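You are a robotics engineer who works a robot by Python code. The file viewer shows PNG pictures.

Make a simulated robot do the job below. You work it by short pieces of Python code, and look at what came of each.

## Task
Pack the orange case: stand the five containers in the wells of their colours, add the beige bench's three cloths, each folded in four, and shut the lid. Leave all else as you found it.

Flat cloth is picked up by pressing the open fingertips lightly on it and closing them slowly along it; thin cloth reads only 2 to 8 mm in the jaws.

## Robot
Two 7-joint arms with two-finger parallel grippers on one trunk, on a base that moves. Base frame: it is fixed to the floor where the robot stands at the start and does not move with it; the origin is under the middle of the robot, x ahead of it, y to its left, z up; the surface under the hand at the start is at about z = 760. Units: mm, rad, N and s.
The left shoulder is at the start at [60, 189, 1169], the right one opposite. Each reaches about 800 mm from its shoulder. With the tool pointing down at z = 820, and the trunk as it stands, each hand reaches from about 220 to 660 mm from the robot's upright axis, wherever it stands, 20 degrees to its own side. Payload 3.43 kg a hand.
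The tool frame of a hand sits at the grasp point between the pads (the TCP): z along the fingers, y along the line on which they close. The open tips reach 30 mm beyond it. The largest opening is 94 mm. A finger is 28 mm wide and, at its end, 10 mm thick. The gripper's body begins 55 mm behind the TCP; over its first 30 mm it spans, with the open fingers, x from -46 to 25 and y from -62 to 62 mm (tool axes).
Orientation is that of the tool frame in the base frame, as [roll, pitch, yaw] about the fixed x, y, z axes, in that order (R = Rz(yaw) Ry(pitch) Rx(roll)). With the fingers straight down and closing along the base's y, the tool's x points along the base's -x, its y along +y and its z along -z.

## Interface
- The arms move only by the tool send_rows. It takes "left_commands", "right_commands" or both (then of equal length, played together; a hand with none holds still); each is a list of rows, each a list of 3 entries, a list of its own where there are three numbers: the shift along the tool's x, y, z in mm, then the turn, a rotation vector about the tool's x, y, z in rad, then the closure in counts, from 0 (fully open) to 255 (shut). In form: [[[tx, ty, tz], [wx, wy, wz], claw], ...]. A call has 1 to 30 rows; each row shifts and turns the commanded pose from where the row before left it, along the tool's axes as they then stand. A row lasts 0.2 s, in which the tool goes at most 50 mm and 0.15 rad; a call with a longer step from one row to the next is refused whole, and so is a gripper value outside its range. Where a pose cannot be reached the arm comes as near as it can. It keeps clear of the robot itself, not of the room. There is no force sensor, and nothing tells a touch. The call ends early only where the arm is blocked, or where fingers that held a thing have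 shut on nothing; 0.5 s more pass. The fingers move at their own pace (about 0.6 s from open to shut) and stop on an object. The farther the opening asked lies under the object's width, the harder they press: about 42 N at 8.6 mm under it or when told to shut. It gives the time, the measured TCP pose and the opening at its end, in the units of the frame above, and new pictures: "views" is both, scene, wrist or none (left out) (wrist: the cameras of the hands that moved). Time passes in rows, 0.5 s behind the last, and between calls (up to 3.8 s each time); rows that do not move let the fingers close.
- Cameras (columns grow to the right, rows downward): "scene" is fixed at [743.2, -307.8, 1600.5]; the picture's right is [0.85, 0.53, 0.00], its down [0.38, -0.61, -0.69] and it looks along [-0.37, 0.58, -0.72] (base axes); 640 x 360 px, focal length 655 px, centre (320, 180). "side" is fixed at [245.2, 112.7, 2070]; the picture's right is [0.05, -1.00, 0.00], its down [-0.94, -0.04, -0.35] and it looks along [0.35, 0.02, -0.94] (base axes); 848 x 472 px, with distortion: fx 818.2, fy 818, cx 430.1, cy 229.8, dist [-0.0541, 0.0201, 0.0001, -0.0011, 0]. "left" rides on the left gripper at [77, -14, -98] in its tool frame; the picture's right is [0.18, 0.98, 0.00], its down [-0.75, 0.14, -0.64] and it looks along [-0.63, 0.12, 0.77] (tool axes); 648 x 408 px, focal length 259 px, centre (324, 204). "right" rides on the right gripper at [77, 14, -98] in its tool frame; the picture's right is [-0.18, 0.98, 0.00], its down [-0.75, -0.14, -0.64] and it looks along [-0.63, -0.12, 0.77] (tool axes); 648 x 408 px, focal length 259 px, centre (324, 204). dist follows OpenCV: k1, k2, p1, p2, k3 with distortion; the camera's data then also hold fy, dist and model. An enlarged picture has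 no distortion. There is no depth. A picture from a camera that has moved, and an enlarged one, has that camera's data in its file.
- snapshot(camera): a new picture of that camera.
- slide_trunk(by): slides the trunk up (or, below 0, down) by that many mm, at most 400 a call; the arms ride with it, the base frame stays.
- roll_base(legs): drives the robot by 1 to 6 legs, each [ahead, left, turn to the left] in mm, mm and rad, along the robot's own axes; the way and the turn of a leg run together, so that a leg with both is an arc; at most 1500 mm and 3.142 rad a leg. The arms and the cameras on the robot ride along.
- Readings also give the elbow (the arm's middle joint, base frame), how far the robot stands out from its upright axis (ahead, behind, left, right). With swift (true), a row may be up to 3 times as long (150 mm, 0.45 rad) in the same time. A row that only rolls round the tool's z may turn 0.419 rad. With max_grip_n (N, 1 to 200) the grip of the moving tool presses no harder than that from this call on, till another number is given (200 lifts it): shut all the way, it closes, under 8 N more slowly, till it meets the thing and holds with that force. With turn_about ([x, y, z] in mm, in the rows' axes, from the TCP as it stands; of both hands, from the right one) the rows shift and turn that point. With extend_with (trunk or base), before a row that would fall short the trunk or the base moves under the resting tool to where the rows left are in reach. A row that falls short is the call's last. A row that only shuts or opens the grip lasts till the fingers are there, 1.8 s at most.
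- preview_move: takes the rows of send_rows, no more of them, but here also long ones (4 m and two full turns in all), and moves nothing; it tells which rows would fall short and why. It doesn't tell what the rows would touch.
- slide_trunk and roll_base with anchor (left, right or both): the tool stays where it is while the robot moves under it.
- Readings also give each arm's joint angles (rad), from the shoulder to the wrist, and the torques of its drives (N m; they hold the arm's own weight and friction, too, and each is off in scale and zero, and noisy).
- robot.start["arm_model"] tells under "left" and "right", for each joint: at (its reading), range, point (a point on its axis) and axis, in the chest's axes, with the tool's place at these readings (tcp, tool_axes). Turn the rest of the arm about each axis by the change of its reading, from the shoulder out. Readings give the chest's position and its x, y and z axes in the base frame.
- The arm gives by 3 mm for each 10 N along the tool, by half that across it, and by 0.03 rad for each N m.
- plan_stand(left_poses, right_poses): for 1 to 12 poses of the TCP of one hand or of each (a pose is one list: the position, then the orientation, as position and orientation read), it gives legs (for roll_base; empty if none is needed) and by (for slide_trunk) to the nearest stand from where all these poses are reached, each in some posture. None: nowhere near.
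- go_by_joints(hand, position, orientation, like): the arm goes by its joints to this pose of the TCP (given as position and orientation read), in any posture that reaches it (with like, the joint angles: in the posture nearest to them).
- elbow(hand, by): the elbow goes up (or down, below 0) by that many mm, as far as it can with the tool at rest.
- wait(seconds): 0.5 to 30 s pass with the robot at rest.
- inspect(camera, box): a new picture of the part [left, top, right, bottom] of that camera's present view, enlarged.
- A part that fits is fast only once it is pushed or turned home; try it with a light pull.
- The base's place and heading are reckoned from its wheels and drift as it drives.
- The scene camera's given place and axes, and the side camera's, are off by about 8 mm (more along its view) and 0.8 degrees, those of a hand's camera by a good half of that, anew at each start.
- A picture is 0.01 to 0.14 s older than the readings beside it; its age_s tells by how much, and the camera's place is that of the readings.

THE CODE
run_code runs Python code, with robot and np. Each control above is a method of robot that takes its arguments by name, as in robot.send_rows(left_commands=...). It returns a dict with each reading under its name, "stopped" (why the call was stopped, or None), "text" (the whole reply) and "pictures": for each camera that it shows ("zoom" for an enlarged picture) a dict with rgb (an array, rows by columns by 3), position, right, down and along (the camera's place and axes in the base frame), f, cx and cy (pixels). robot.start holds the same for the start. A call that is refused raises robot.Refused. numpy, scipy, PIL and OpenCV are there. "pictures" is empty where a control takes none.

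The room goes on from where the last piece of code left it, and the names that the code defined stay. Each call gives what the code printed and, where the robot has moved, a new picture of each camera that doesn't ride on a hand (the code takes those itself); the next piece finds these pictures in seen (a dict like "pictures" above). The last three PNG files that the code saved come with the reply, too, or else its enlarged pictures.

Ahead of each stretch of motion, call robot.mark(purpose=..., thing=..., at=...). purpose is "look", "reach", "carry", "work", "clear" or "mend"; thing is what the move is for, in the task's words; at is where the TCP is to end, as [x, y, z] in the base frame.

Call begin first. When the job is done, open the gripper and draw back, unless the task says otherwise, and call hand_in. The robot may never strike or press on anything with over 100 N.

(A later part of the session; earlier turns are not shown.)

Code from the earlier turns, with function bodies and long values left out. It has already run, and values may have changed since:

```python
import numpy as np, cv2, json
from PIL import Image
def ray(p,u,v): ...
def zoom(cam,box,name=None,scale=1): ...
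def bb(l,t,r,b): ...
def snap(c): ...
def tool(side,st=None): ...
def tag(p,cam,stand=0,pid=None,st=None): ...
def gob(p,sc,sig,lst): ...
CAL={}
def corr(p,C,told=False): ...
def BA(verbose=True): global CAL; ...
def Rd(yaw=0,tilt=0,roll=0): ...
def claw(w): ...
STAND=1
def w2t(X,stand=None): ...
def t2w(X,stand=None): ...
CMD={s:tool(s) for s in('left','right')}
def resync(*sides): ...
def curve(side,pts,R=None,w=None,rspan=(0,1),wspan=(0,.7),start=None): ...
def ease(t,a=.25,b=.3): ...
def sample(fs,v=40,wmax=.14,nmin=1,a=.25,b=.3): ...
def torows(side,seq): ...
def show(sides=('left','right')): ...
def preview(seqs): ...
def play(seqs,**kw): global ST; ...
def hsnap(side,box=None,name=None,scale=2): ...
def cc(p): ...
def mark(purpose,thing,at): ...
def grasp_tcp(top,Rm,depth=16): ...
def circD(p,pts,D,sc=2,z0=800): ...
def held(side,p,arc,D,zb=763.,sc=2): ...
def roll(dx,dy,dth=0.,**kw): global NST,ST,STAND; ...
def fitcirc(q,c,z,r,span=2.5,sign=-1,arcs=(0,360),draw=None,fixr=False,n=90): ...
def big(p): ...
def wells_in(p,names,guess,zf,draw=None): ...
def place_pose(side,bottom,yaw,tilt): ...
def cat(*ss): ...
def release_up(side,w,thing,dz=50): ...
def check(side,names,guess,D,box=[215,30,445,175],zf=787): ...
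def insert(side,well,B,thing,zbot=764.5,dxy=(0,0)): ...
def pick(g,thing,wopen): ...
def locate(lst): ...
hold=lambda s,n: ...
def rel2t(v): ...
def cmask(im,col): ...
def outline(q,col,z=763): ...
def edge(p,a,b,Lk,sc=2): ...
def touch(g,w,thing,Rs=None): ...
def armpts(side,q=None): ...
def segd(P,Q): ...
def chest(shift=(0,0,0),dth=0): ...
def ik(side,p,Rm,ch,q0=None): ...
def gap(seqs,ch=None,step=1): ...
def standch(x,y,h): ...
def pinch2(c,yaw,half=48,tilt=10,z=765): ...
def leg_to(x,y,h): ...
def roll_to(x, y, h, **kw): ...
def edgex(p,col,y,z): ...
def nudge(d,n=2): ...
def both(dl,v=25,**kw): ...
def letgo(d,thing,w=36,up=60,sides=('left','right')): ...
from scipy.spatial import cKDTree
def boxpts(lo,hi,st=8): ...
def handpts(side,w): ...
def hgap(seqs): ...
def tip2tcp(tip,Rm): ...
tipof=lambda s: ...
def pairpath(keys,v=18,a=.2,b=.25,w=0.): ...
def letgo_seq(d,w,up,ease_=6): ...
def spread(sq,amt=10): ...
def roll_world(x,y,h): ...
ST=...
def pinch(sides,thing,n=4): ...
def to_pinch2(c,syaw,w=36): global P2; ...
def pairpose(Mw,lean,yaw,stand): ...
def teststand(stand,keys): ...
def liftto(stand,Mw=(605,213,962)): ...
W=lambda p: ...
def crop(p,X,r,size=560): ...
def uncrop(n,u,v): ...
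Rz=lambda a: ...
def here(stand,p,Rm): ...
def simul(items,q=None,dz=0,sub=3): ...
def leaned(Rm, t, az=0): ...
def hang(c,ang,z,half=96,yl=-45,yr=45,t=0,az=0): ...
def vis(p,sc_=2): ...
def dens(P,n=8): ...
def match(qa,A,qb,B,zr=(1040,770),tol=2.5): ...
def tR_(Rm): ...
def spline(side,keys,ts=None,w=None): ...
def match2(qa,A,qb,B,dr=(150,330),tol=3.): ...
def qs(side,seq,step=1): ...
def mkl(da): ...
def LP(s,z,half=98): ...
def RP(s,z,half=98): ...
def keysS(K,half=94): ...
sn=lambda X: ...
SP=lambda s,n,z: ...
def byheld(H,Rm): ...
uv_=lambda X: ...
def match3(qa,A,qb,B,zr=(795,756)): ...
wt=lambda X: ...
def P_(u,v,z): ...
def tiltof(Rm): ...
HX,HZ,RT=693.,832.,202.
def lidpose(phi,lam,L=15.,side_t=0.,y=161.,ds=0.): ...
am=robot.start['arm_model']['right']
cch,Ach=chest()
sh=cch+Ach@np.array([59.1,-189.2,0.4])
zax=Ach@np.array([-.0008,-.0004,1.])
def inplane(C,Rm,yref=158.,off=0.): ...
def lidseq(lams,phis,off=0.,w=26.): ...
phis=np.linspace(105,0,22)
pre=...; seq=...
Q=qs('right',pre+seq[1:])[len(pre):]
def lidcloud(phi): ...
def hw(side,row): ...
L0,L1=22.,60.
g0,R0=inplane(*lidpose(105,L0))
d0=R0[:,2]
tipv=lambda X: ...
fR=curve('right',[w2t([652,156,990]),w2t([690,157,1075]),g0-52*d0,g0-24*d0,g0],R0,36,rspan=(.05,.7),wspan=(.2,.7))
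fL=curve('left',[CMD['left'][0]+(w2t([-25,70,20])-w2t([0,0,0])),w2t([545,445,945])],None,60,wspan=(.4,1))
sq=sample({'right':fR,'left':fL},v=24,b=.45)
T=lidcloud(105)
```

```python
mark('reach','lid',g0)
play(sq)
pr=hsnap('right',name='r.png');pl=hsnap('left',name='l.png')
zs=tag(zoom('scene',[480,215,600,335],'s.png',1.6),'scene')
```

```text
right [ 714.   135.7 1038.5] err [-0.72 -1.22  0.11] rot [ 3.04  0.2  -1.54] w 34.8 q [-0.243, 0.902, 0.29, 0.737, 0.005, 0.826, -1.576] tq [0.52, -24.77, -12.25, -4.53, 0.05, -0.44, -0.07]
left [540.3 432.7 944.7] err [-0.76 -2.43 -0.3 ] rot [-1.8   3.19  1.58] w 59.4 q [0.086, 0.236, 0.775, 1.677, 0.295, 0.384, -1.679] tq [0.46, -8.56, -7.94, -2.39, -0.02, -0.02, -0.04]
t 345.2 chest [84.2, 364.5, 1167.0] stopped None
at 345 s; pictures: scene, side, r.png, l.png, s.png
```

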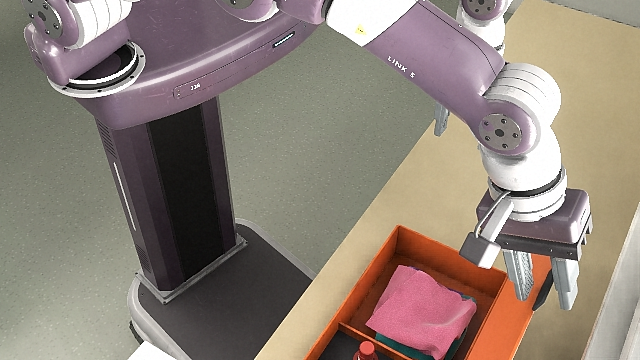

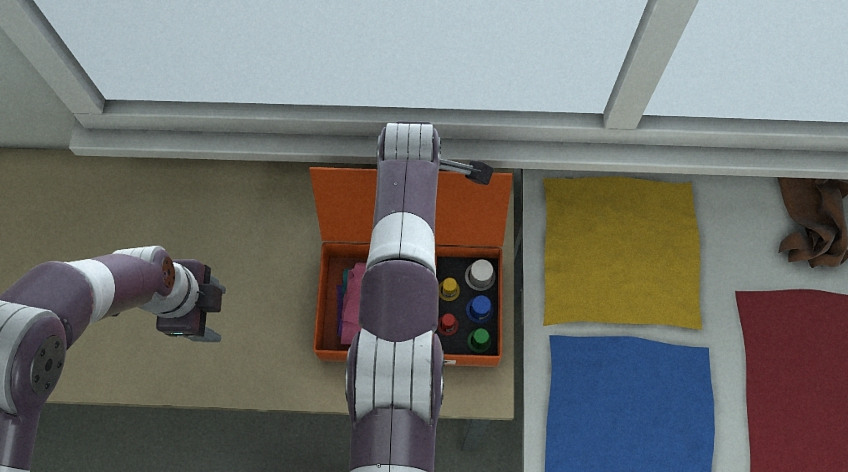

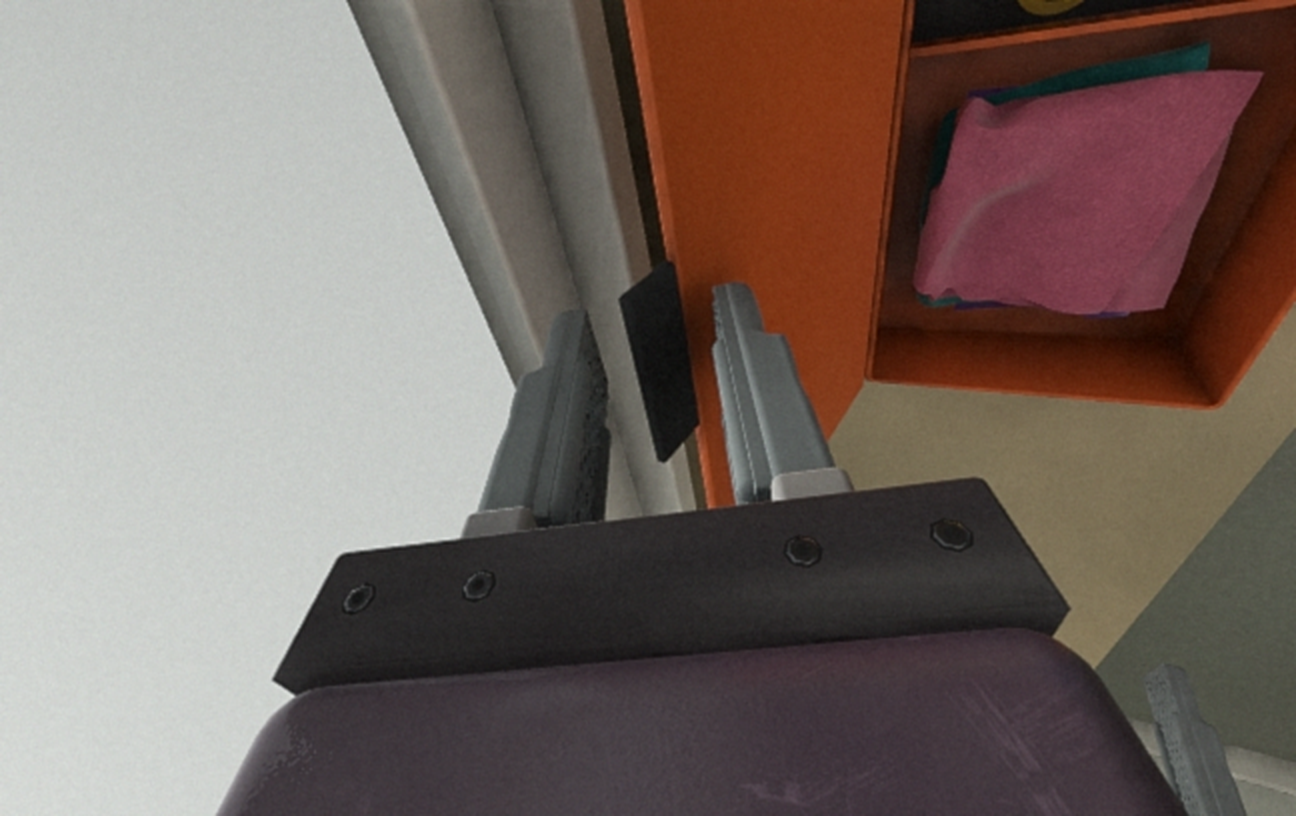

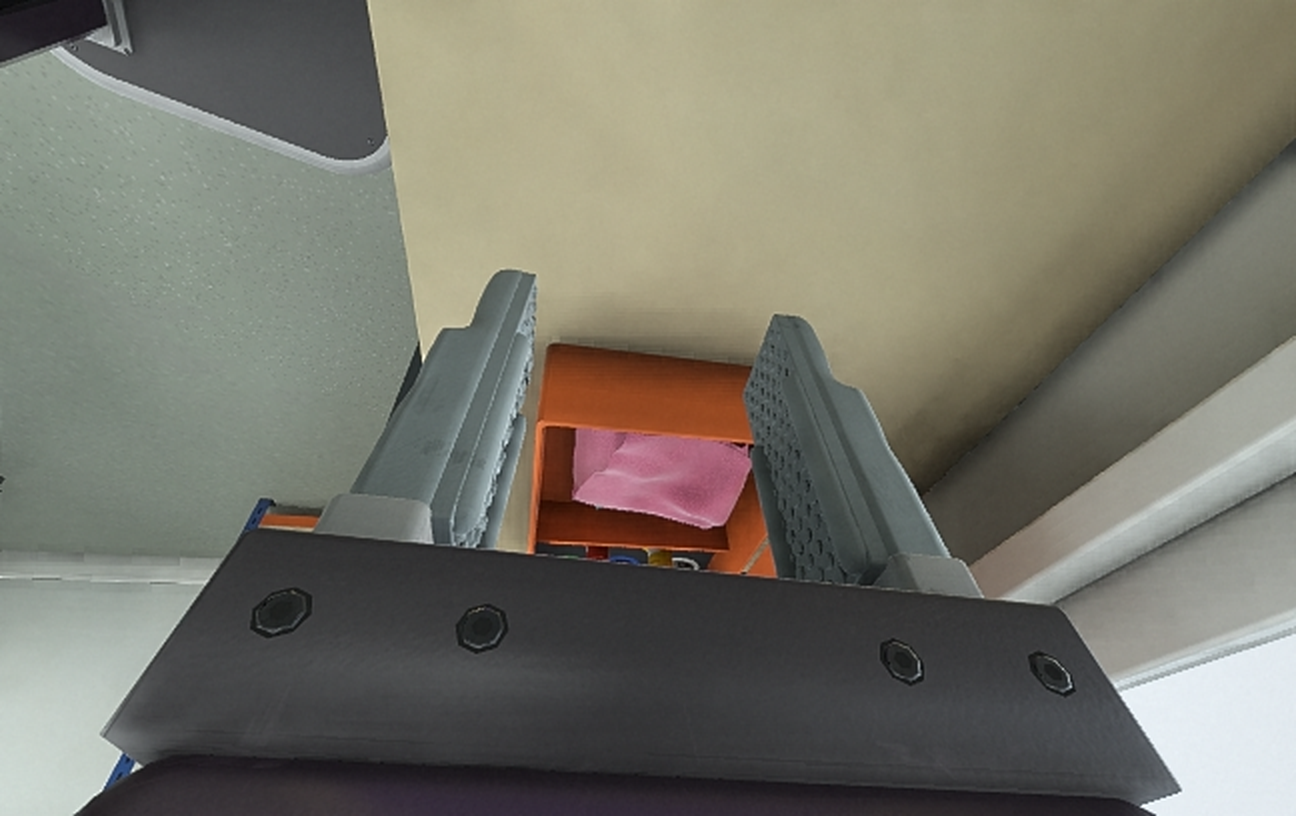

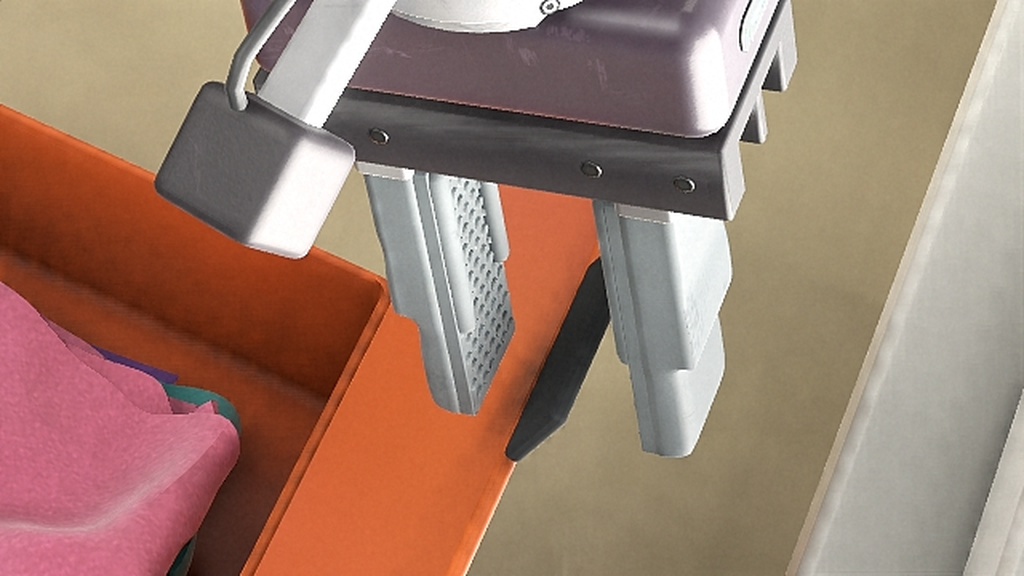

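```python
def tabtool(p,a,b,sc_=2,wd=58.):
    q=cc(p);t,Rm=p['tool'];o1,d1=ray(q,a[0]/sc_,a[1]/sc_);o2,d2=ray(q,b[0]/sc_,b[1]/sc_)
    o=Rm.T@(o1-t);d1=Rm.T@d1;d2=Rm.T@d2
    s=np.linalg.lstsq(np.c_[d1,-d2],np.array([wd,0,0]),rcond=None)[0]
    A,B=o+s[0]*d1,o+s[1]*d2;print('tool',A,B,'world',t2w(t+Rm@A),t2w(t+Rm@B))
tabtool(pr,(622,298),(662,460))
def swing(p0,p1,n,w=26.,a=.25,b=.3,L=15.):
    ph=p0+(p1-p0)*ease(np.arange(1,n+1)/n,a,b)
    return [(*inplane(*lidpose(p,L1+(L0-L1)*p/105,L=L)),w) for p in ph],ph
s1,ph=swing(105,0,26)
print([round(float(lidcloud(p).query(hw('right',r))[0].min()),1) for r,p in zip(s1[::3],ph[::3])])
preview({'right':s1})
```

```text
tool [25.42 -4.52 12.9 ] [-32.58  -4.28  12.94] world [ 745.11  131.33 1028.13] [ 744.13  189.32 1028.24]
[3.9, 5.0, 7.1, 8.9, 10.5, 9.9, 8.1, 6.5, 5.6]
26 rows: every row is in reach
at 345 s; pictures: scene, side
```

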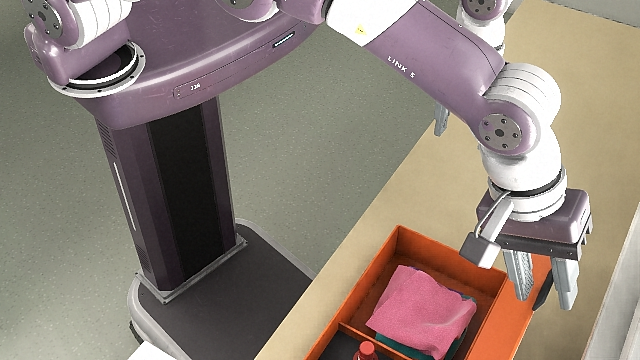

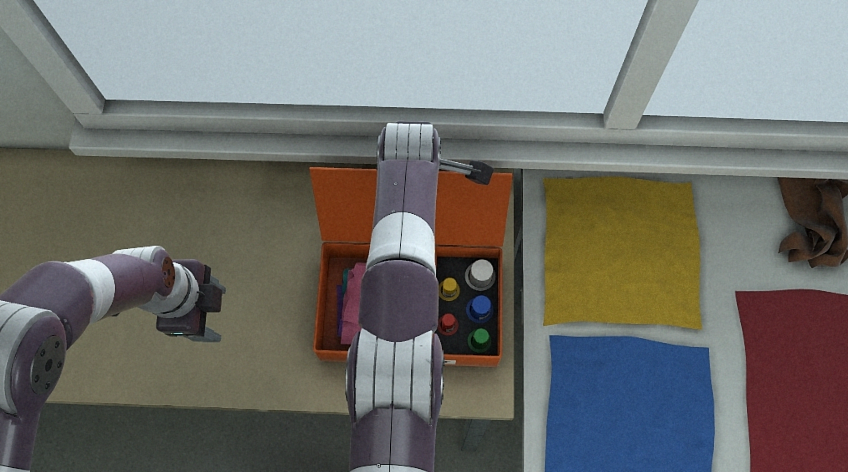

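```python
s1,ph=swing(105,78,9)
s1=[(p,Rm,w if i>0 else 30.) for i,(p,Rm,w) in enumerate(s1)]
mark('work','lid',swing(105,0,26)[0][-1][0])
play({'right':s1})
pr=hsnap('right',name='r.png');pl=hsnap('left',[230,150,430,300],'l.png',1.5)
```

```text
right [ 620.6  139.4 1041.3] err [-0.65 -1.79 -0.03] rot [-1.11 -3.07 -1.54] w 25.8 q [-0.241, 0.325, 0.681, 1.309, 0.007, 0.269, -1.581] tq [-0.05, -17.2, -11.85, -4.41, -0.01, -0.47, 0.0]
t 347.5 chest [83.7, 364.6, 1167.0] stopped None
at 347 s; pictures: scene, side, r.png, l.png
```

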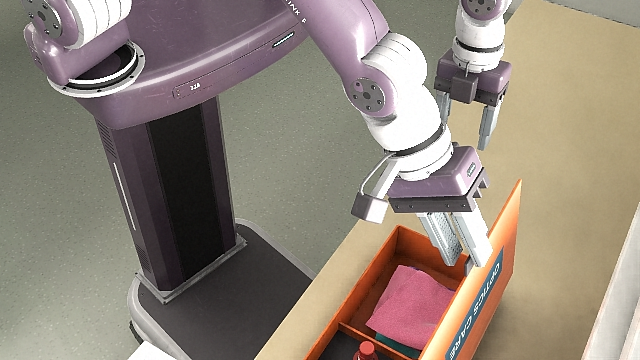

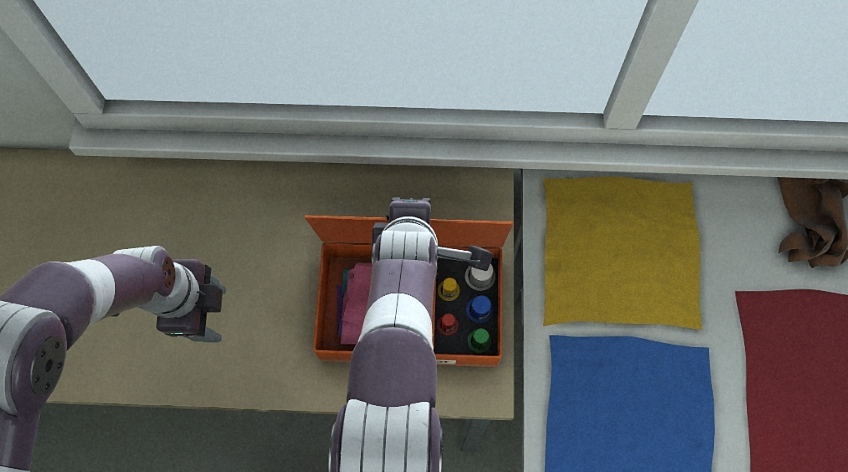

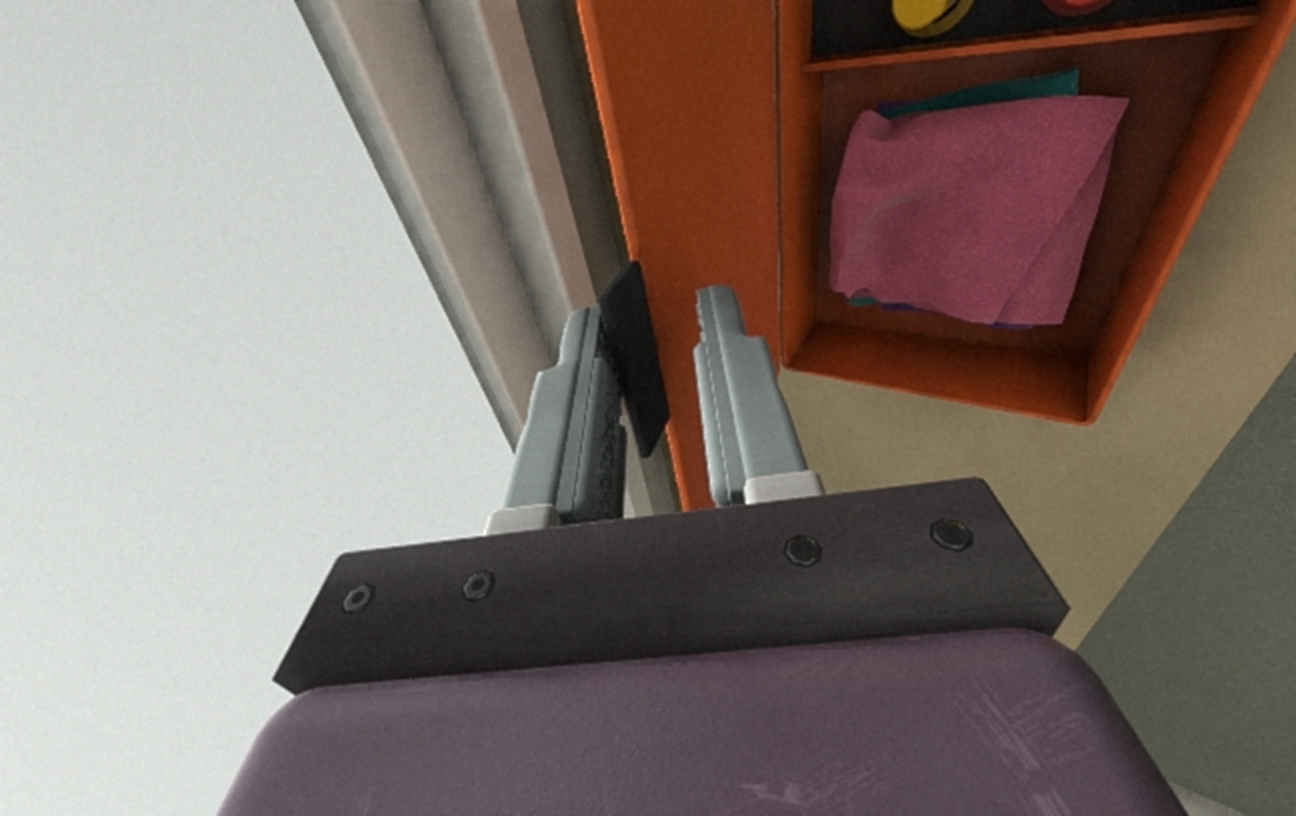

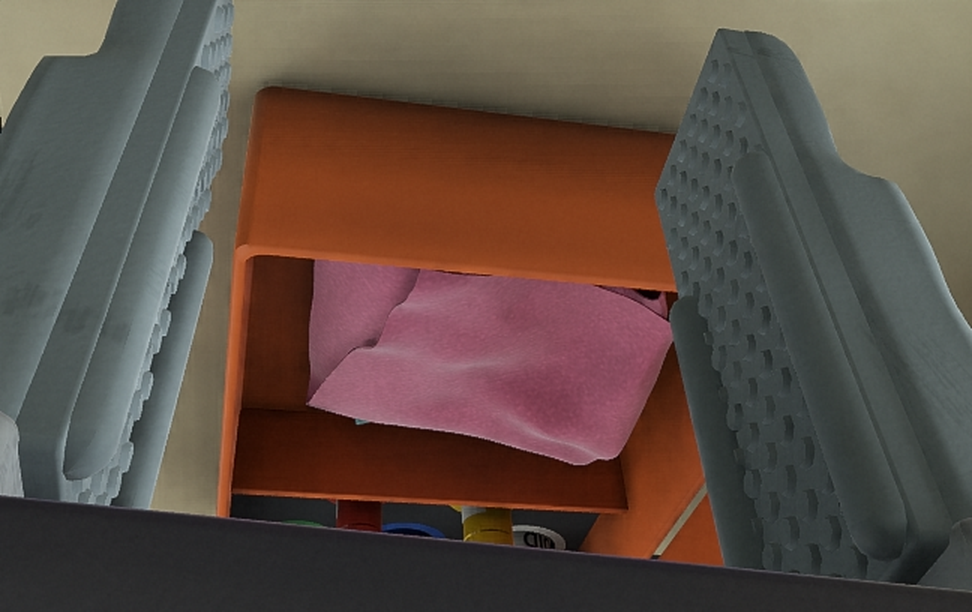

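```python
tabtool(pr,(599,298),(647,456))
s2,ph=swing(78,0,21,a=.2,b=.4)
r=robot.preview_move(right_commands=torows('right',s2));print(r['text'])
if 'every row' in r['text']:
    mark('work','lid',s2[-1][0])
    play({'right':s2})
    pr=hsnap('right',name='r.png');pl=hsnap('left',[230,150,430,300],'l.png',1.5)
    zs=tag(zoom('scene',[280,220,520,360],'s.png',1.6),'scene')
```

```text
tool [ 25.11 -10.58  15.49] [-32.86  -9.18  15.8 ] world [ 659.81  129.75 1033.75] [ 658.01  187.7  1032.75]
every row is in reach
right [458.  147.1 846.5] err [-0.85 -1.7   1.26] rot [ 0.97 -1.48  0.45] w 26.1 q [-0.232, 0.447, 1.468, 1.395, -0.016, -1.218, -1.573] tq [0.91, -10.76, -5.25, -0.48, 0.14, -0.43, -0.07]
t 352.0 chest [82.9, 364.7, 1164.2] stopped None
at 352 s; pictures: scene, side, r.png, l.png, s.png
```

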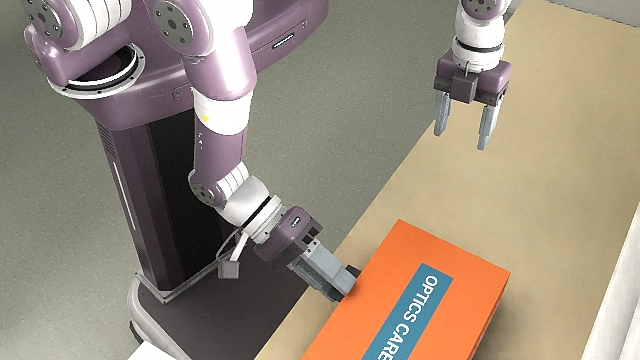

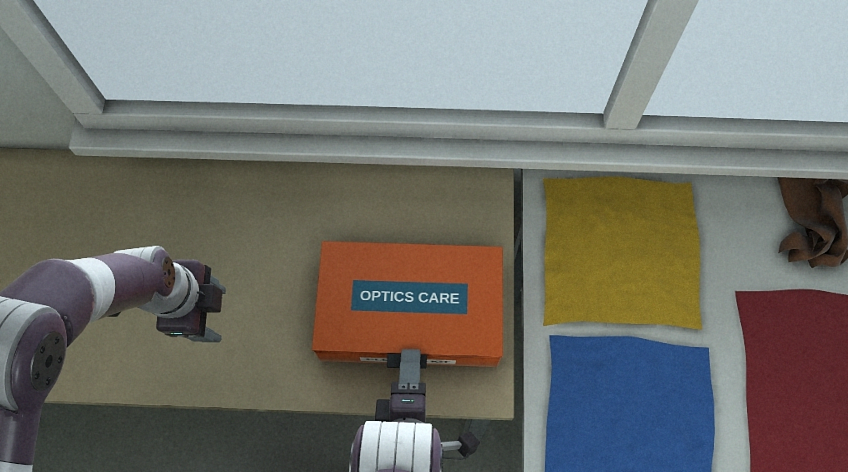

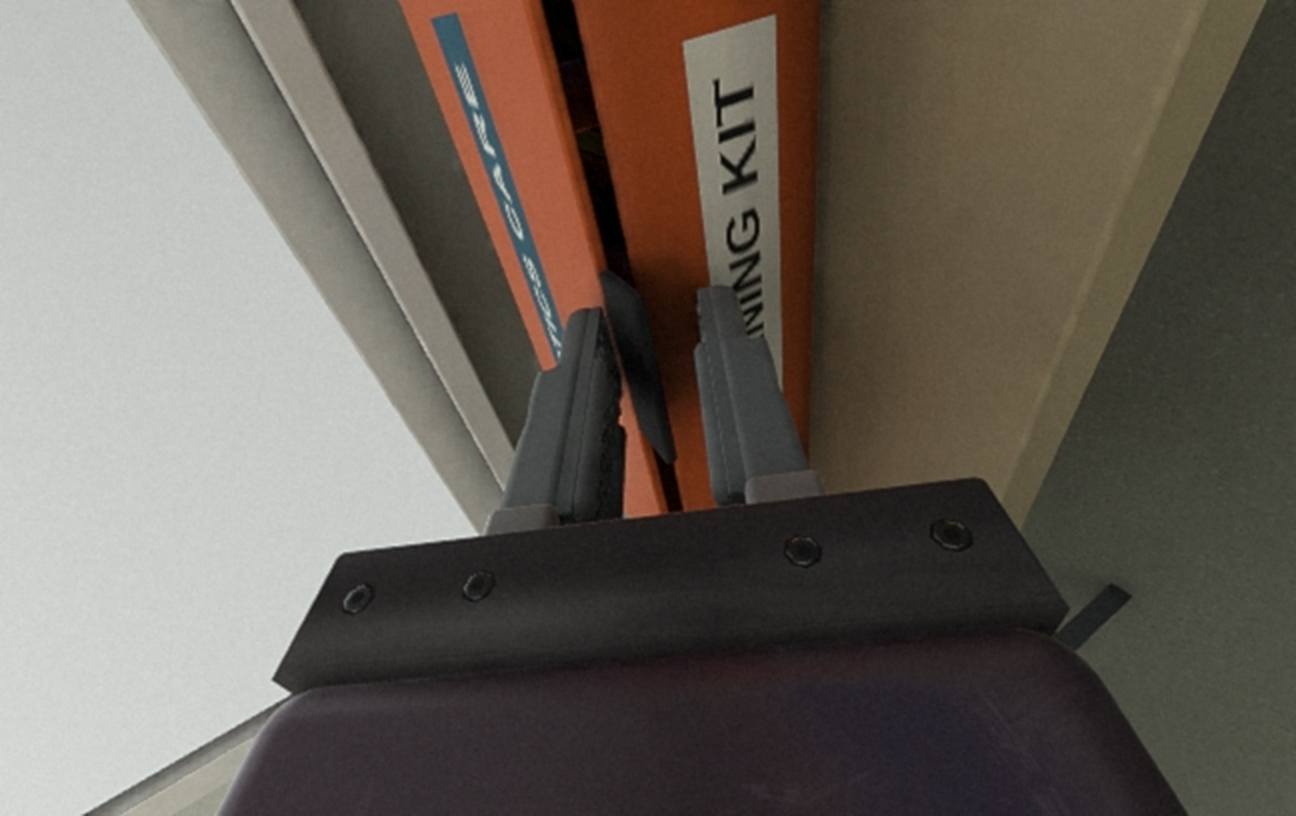

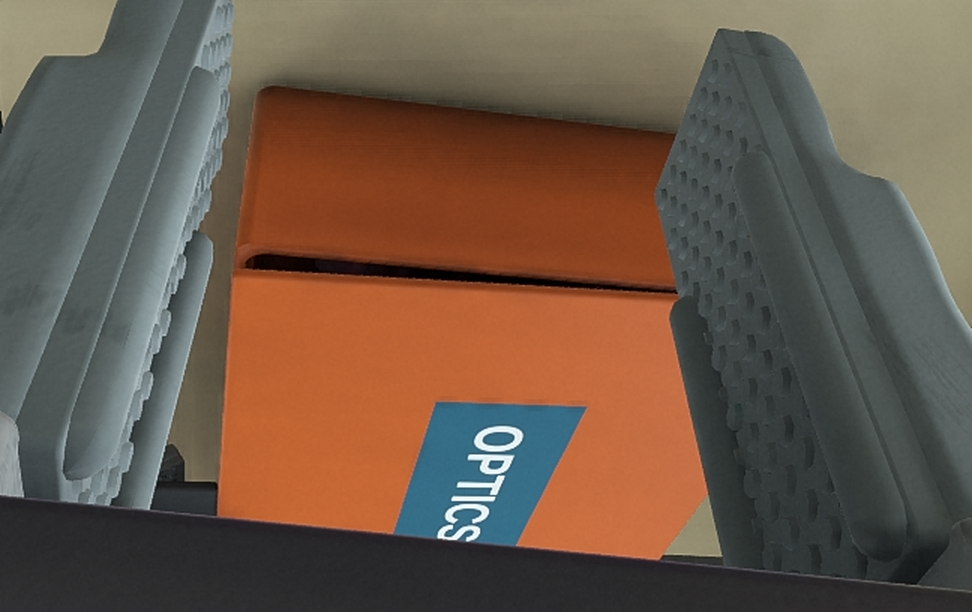

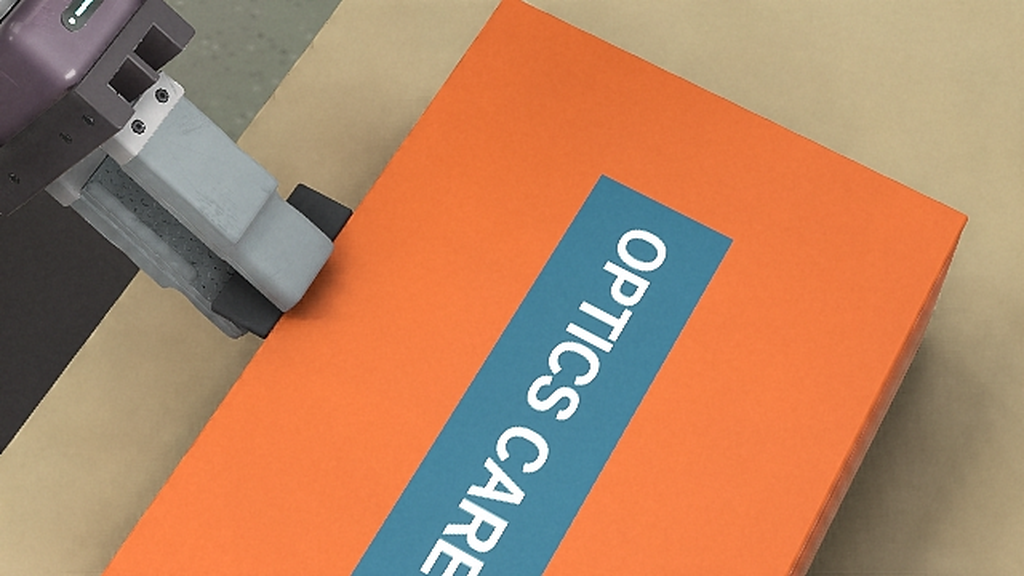

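```python
def onx(q,u,v,x):
    o,d=ray(q,u,v);return o+d*(x-o[0])/d[0]
q=W(pr)
for nm,u,v in[('lid top edge',527,20),('lid lower edge',545,20),('rim',577,20),('lid lower',585,200),('rim',616,200),('bench',819,20)]:
    print(nm,onx(q,u/2,v/2,512.5))
tabtool(pr,(641,298),(674,462))
p,Rm=tool('right');print('upper tip inner edge',t2w(p+30*Rm[:,2]-13*Rm[:,1]),'lower',t2w(p+30*Rm[:,2]+13*Rm[:,1]))
rz=hsnap('right',[250,0,370,150],'rz.png',1.6)
tq0=np.array(ST['right_joint torques'])
```

```text
lid top edge [512.5   71.1  842.36]
lid lower edge [512.5   71.83 838.57]
rim [512.5   73.18 831.56]
lid lower [512.5  108.48 839.84]
rim [512.5  111.22 831.57]
bench [512.5   86.25 763.72]
tool [25.24  0.43 11.9 ] [-32.75  -0.34  11.81] world [490.01 127.4  840.14] [489.43 185.38 840.97]
upper tip inner edge [512.01 152.97 842.8 ] lower [499.05 152.82 820.27]
at 352 s; pictures: rz.png
```

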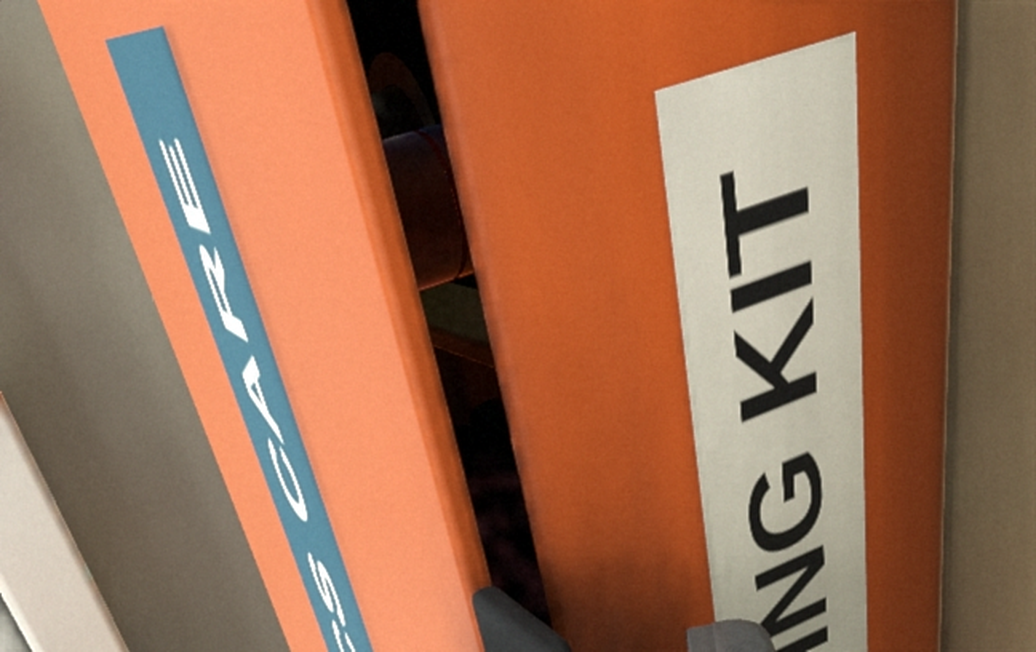

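```python
p0,R0=CMD['right'];dx=R0[:,2]*np.array([1,1,0]);dx/=np.linalg.norm(dx)
seq=[(p0+dx*a+(0,0,-b),R0,26.) for a,b in((1,2),(2.5,5),(3.5,8),(4,10),(4,11))]
mark('work','lid',seq[-1][0])
play({'right':seq})
print('dtq',np.array(ST['right_joint torques'])-tq0)
pr=hsnap('right',name='r.png');rz=hsnap('right',[250,0,370,150],'rz.png',1.6);pl=hsnap('left',[230,150,430,300],'l.png',1.5)
```

```text
right [459.6 147.2 838.4] err [-3.24 -1.42  4.16] rot [ -1.71 -16.37   0.45] w 26.7 q [-0.232, 0.499, 1.47, 1.346, -0.016, -1.236, -1.573] tq [0.4, -8.69, -4.89, -0.91, -0.12, 0.74, -0.04]
t 353.2 chest [81.5, 365.1, 1164.6] stopped None
dtq [-0.51  2.07  0.36 -0.43 -0.26  1.17  0.03]
at 353 s; pictures: scene, side, r.png, rz.png, l.png
```

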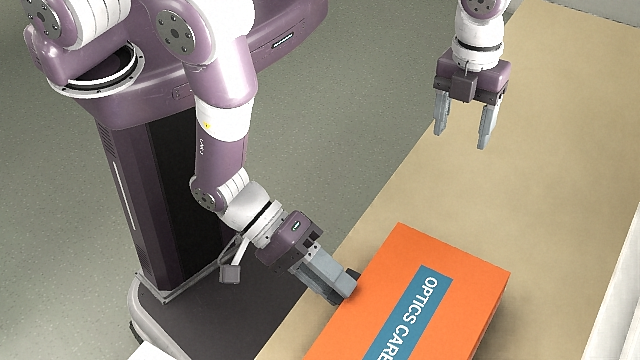

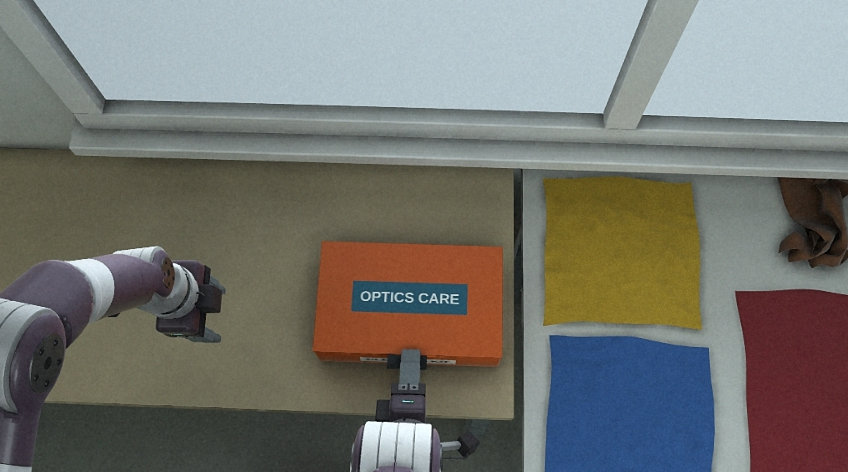

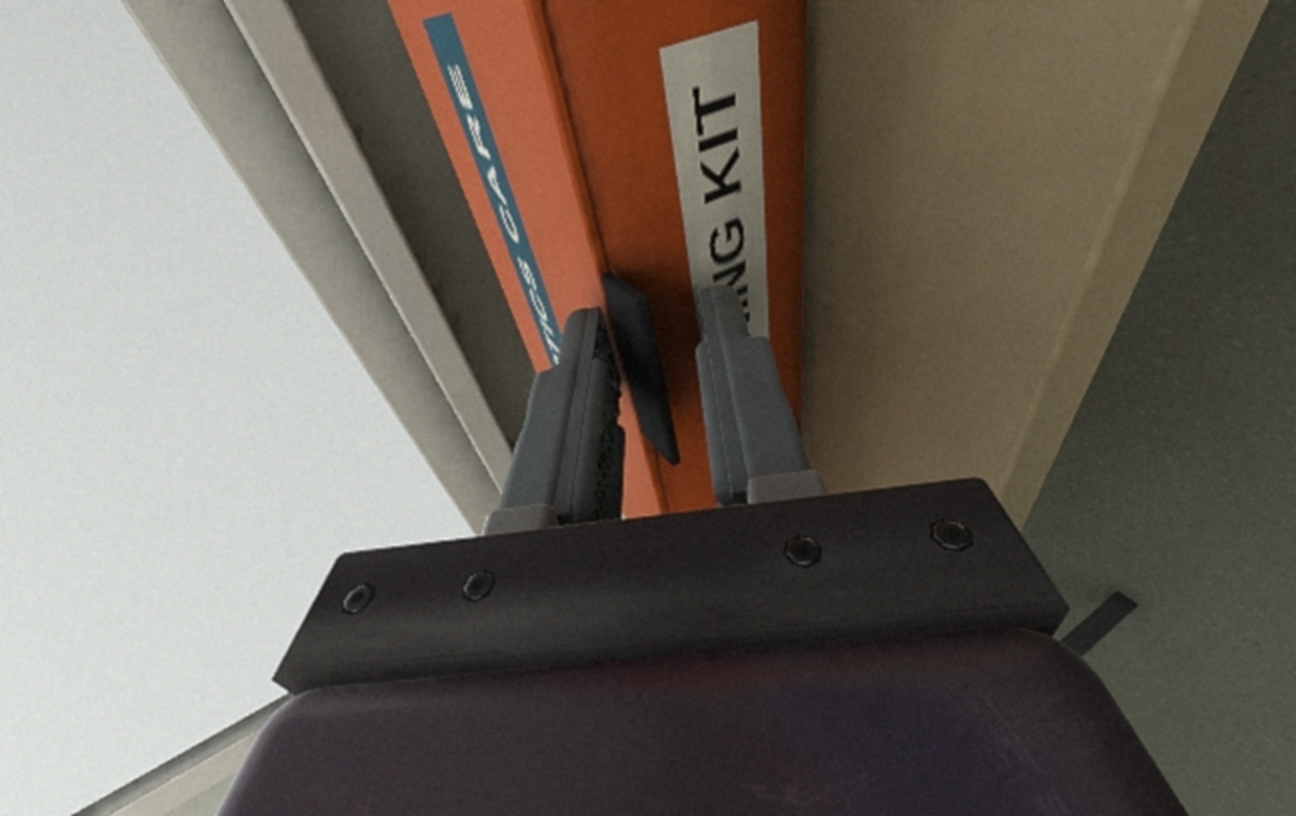

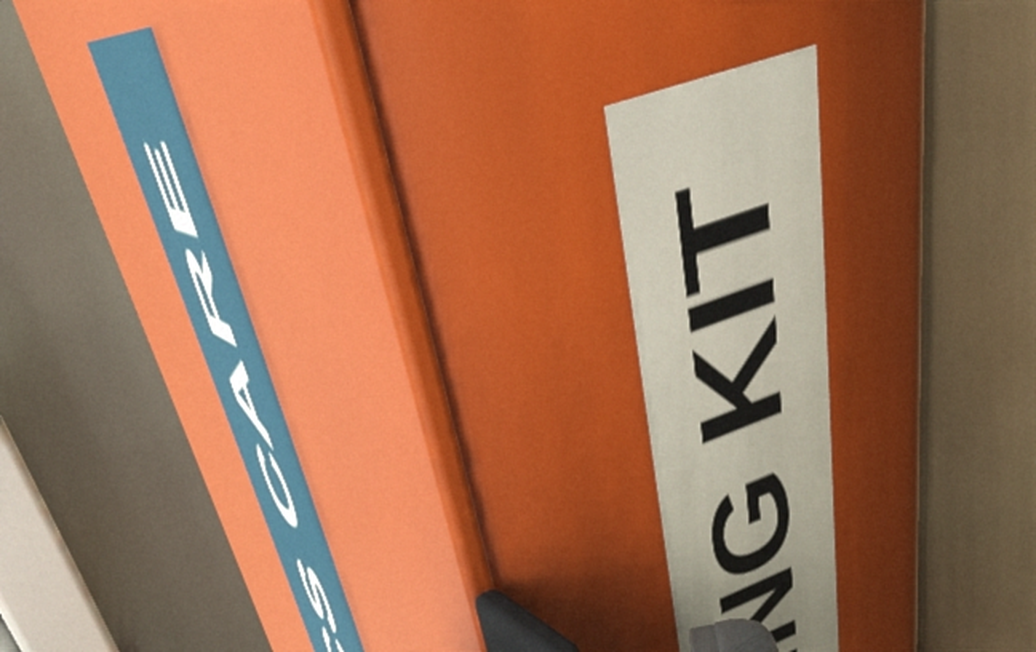

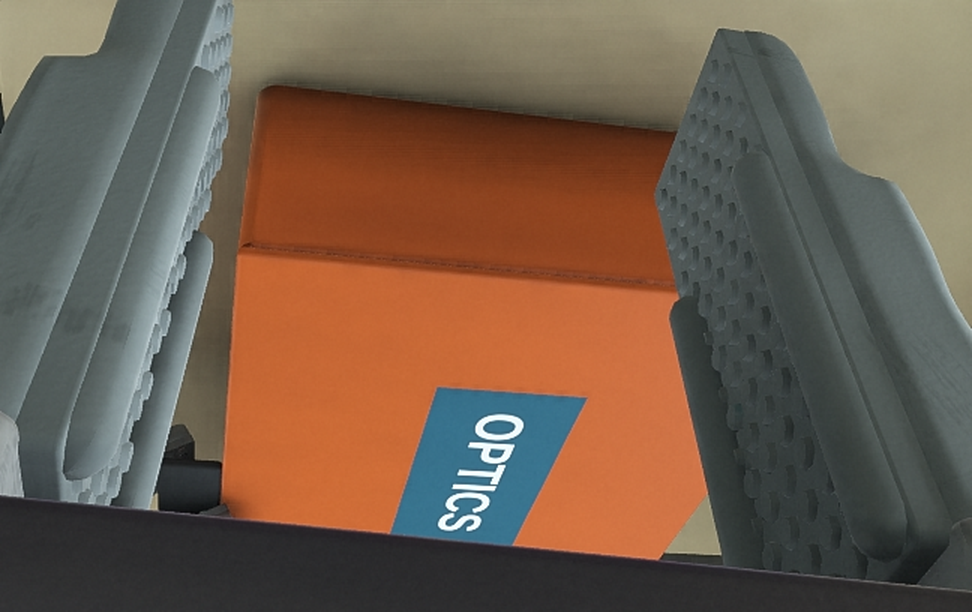

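```python
p0,R0=CMD['right'];d=R0[:,2];up=np.array([0,0,1.])
b=p0-3*dx+4*up
seq=[(b,R0,32.),(b-4*d,R0,40.),(b-14*d,R0,48.),(b-30*d+1*up,R0,60.),(b-48*d+6*up,R0,72.),(b-62*d+16*up,R0,84.),(b-70*d+28*up,R0,92.),(b-73*d+36*up,R0,94.),(b-74*d+40*up,R0,94.)]
T=lidcloud(0)
print([round(float(T.query(hw('right',r))[0].min()),1) for r in seq],[int(hw('right',r)[:,2].min()) for r in seq])
r=robot.preview_move(right_commands=torows('right',seq));print(r['text'])
if 'every row' in r['text']:
    mark('clear','lid',seq[-1][0])
    play({'right':seq})
    pr=hsnap('right',name='r.png');pl=hsnap('left',[230,150,430,300],'l.png',1.5)
    zd=tag(zoom('side',[290,220,530,400],'d.png',1.3),'side')
```

```text
[1.2, 6.6, 15.0, 29.2, 43.7, 57.8, 67.5, 72.3, 74.4] [800, 799, 800, 804, 813, 825, 837, 846, 850]
right hand would fall short: row 7, 8, 9 (row 7: the arm would meet the robot's body; short by 12.0 mm and 0.0 rad; the last pose is in reach with the trunk moved by -100.0 mm; with extend_with the robot looks for a place from which the rows are in reach)
at 353 s; pictures: scene, side
```

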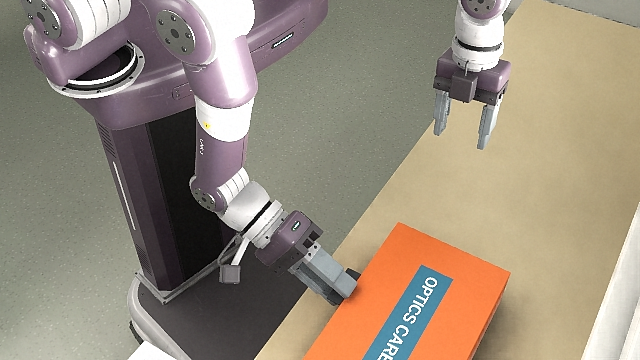

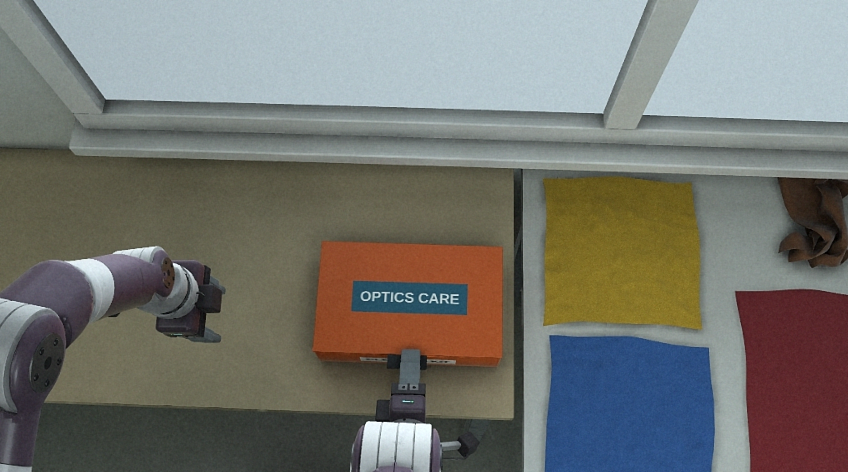

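```python
def tp(x,z,lam):
    C,Rm=lidpose(0,lam);return inplane(np.array([x,155.,z]),Rm)
print(t2w(b+30*d))
seq=[(b,R0,32.),(b-4*d,R0,40.),(b-14*d,R0,48.)]+[(*tp(x,z,l),w) for x,z,l,w in((480,841,58.5,58.),(464,854,55,68.),(451,871,50,78.),(443,890,45,88.),(439,906,41,94.),(438,915,39,94.),(438,918,38.5,94.))]
print([round(float(T.query(hw('right',r))[0].min()),1) for r in seq],[int(hw('right',r)[:,2].min()) for r in seq])
r=robot.preview_move(right_commands=torows('right',seq));print(r['text'])
if 'every row' in r['text']:
    mark('clear','lid',seq[-1][0])
    play({'right':seq})
    pr=hsnap('right',name='r.png');pl=hsnap('left',[230,150,430,300],'l.png',1.5)
    zd=tag(zoom('side',[290,220,530,400],'d.png',1.3),'side')
```

```text
[507.25 154.63 823.24]
[1.2, 6.6, 15.0, 29.7, 46.2, 64.5, 81.7, 95.2, 101.6, 103.5] [800, 799, 800, 807, 817, 833, 851, 868, 879, 882]
every row is in reach
right [396.6 149.8 941.2] err [-1.37 -1.69 -0.28] rot [ 3.85 -3.87 -2.55] w 93.9 q [-0.23, -0.059, 1.107, 2.084, -0.021, -0.665, -1.562] tq [0.08, -8.54, -7.76, -1.62, 0.01, -0.69, -0.02]
t 355.7 chest [83.0, 364.6, 1163.8] stopped None
at 356 s; pictures: scene, side, r.png, l.png, d.png
```

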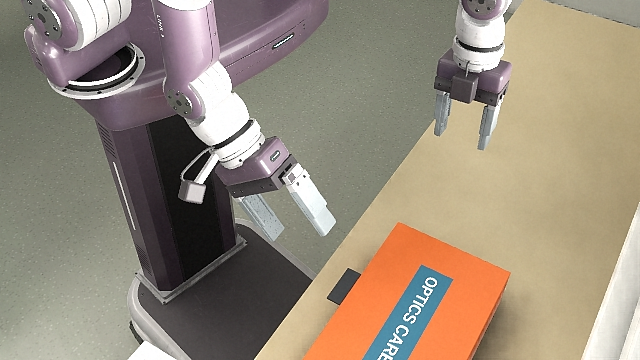

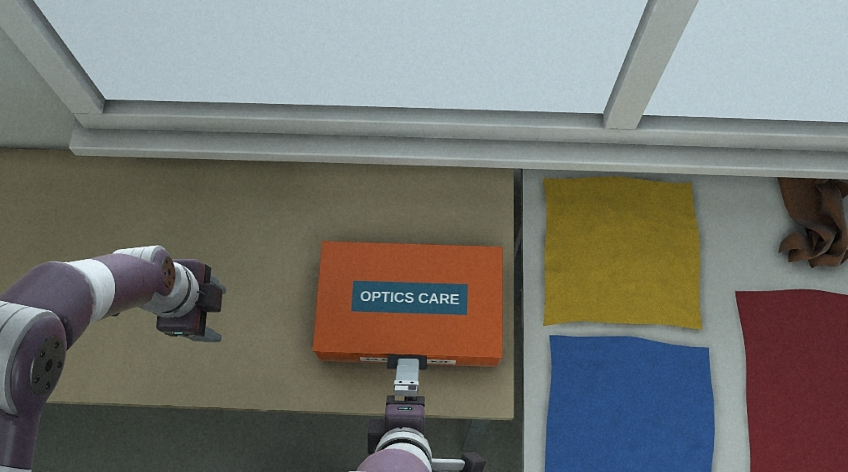

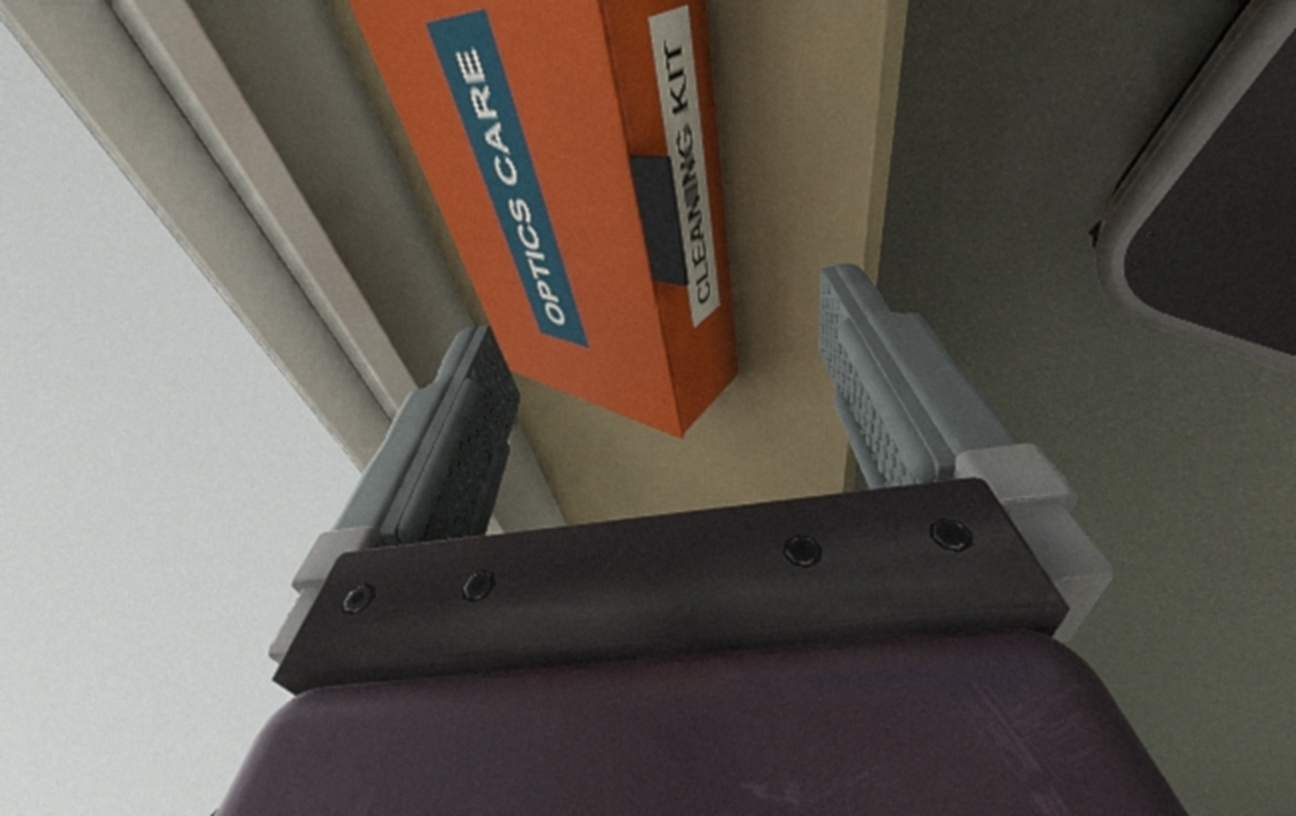

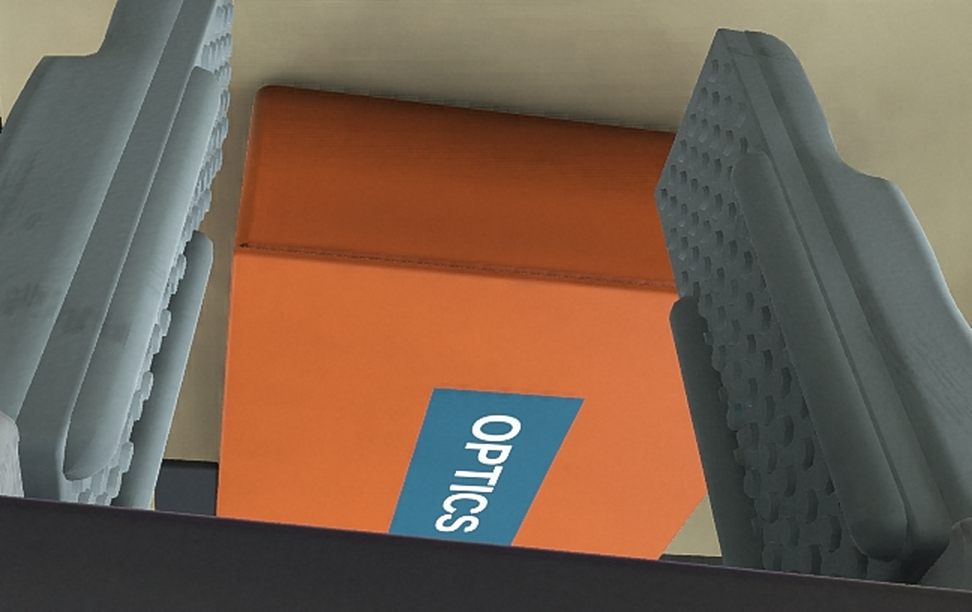

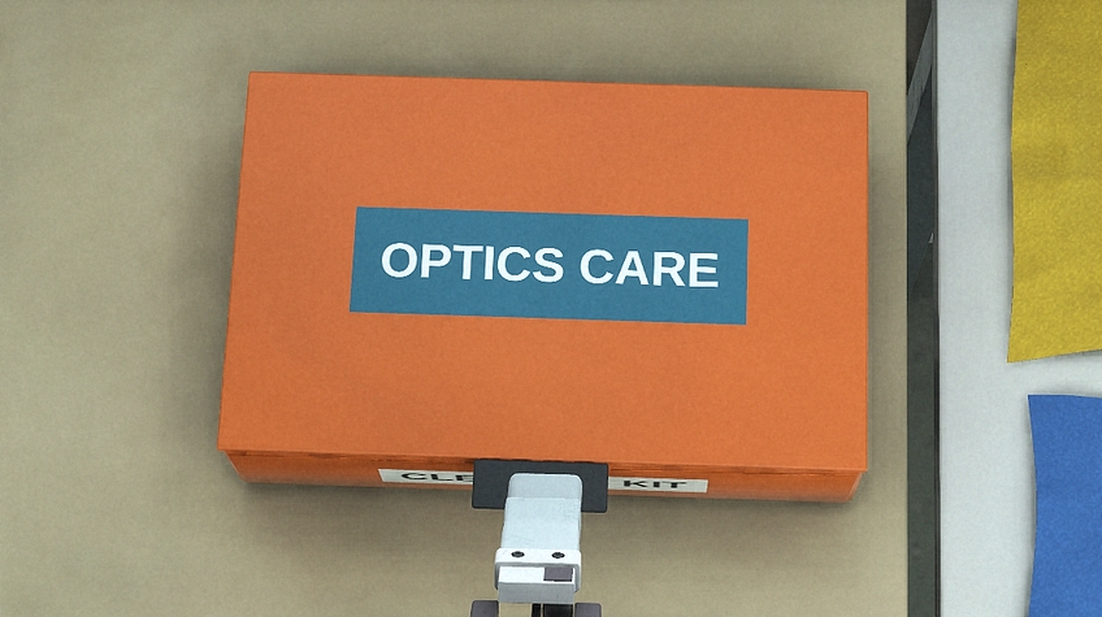

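```python
a=robot.start['pictures'];n1=snap('side');n2=snap('scene')
if 'side' in a:
    Image.fromarray(np.vstack([a['side']['rgb'],n1['rgb']])).save('cmp.png')
Image.fromarray(np.vstack([a['scene']['rgb'],n2['rgb']])).save('cmp2.png')
print(ST['left_grip_width'],ST['right_grip_width'])
```

```text
59.4 93.9
at 356 s; pictures: cmp.png, cmp2.png
```

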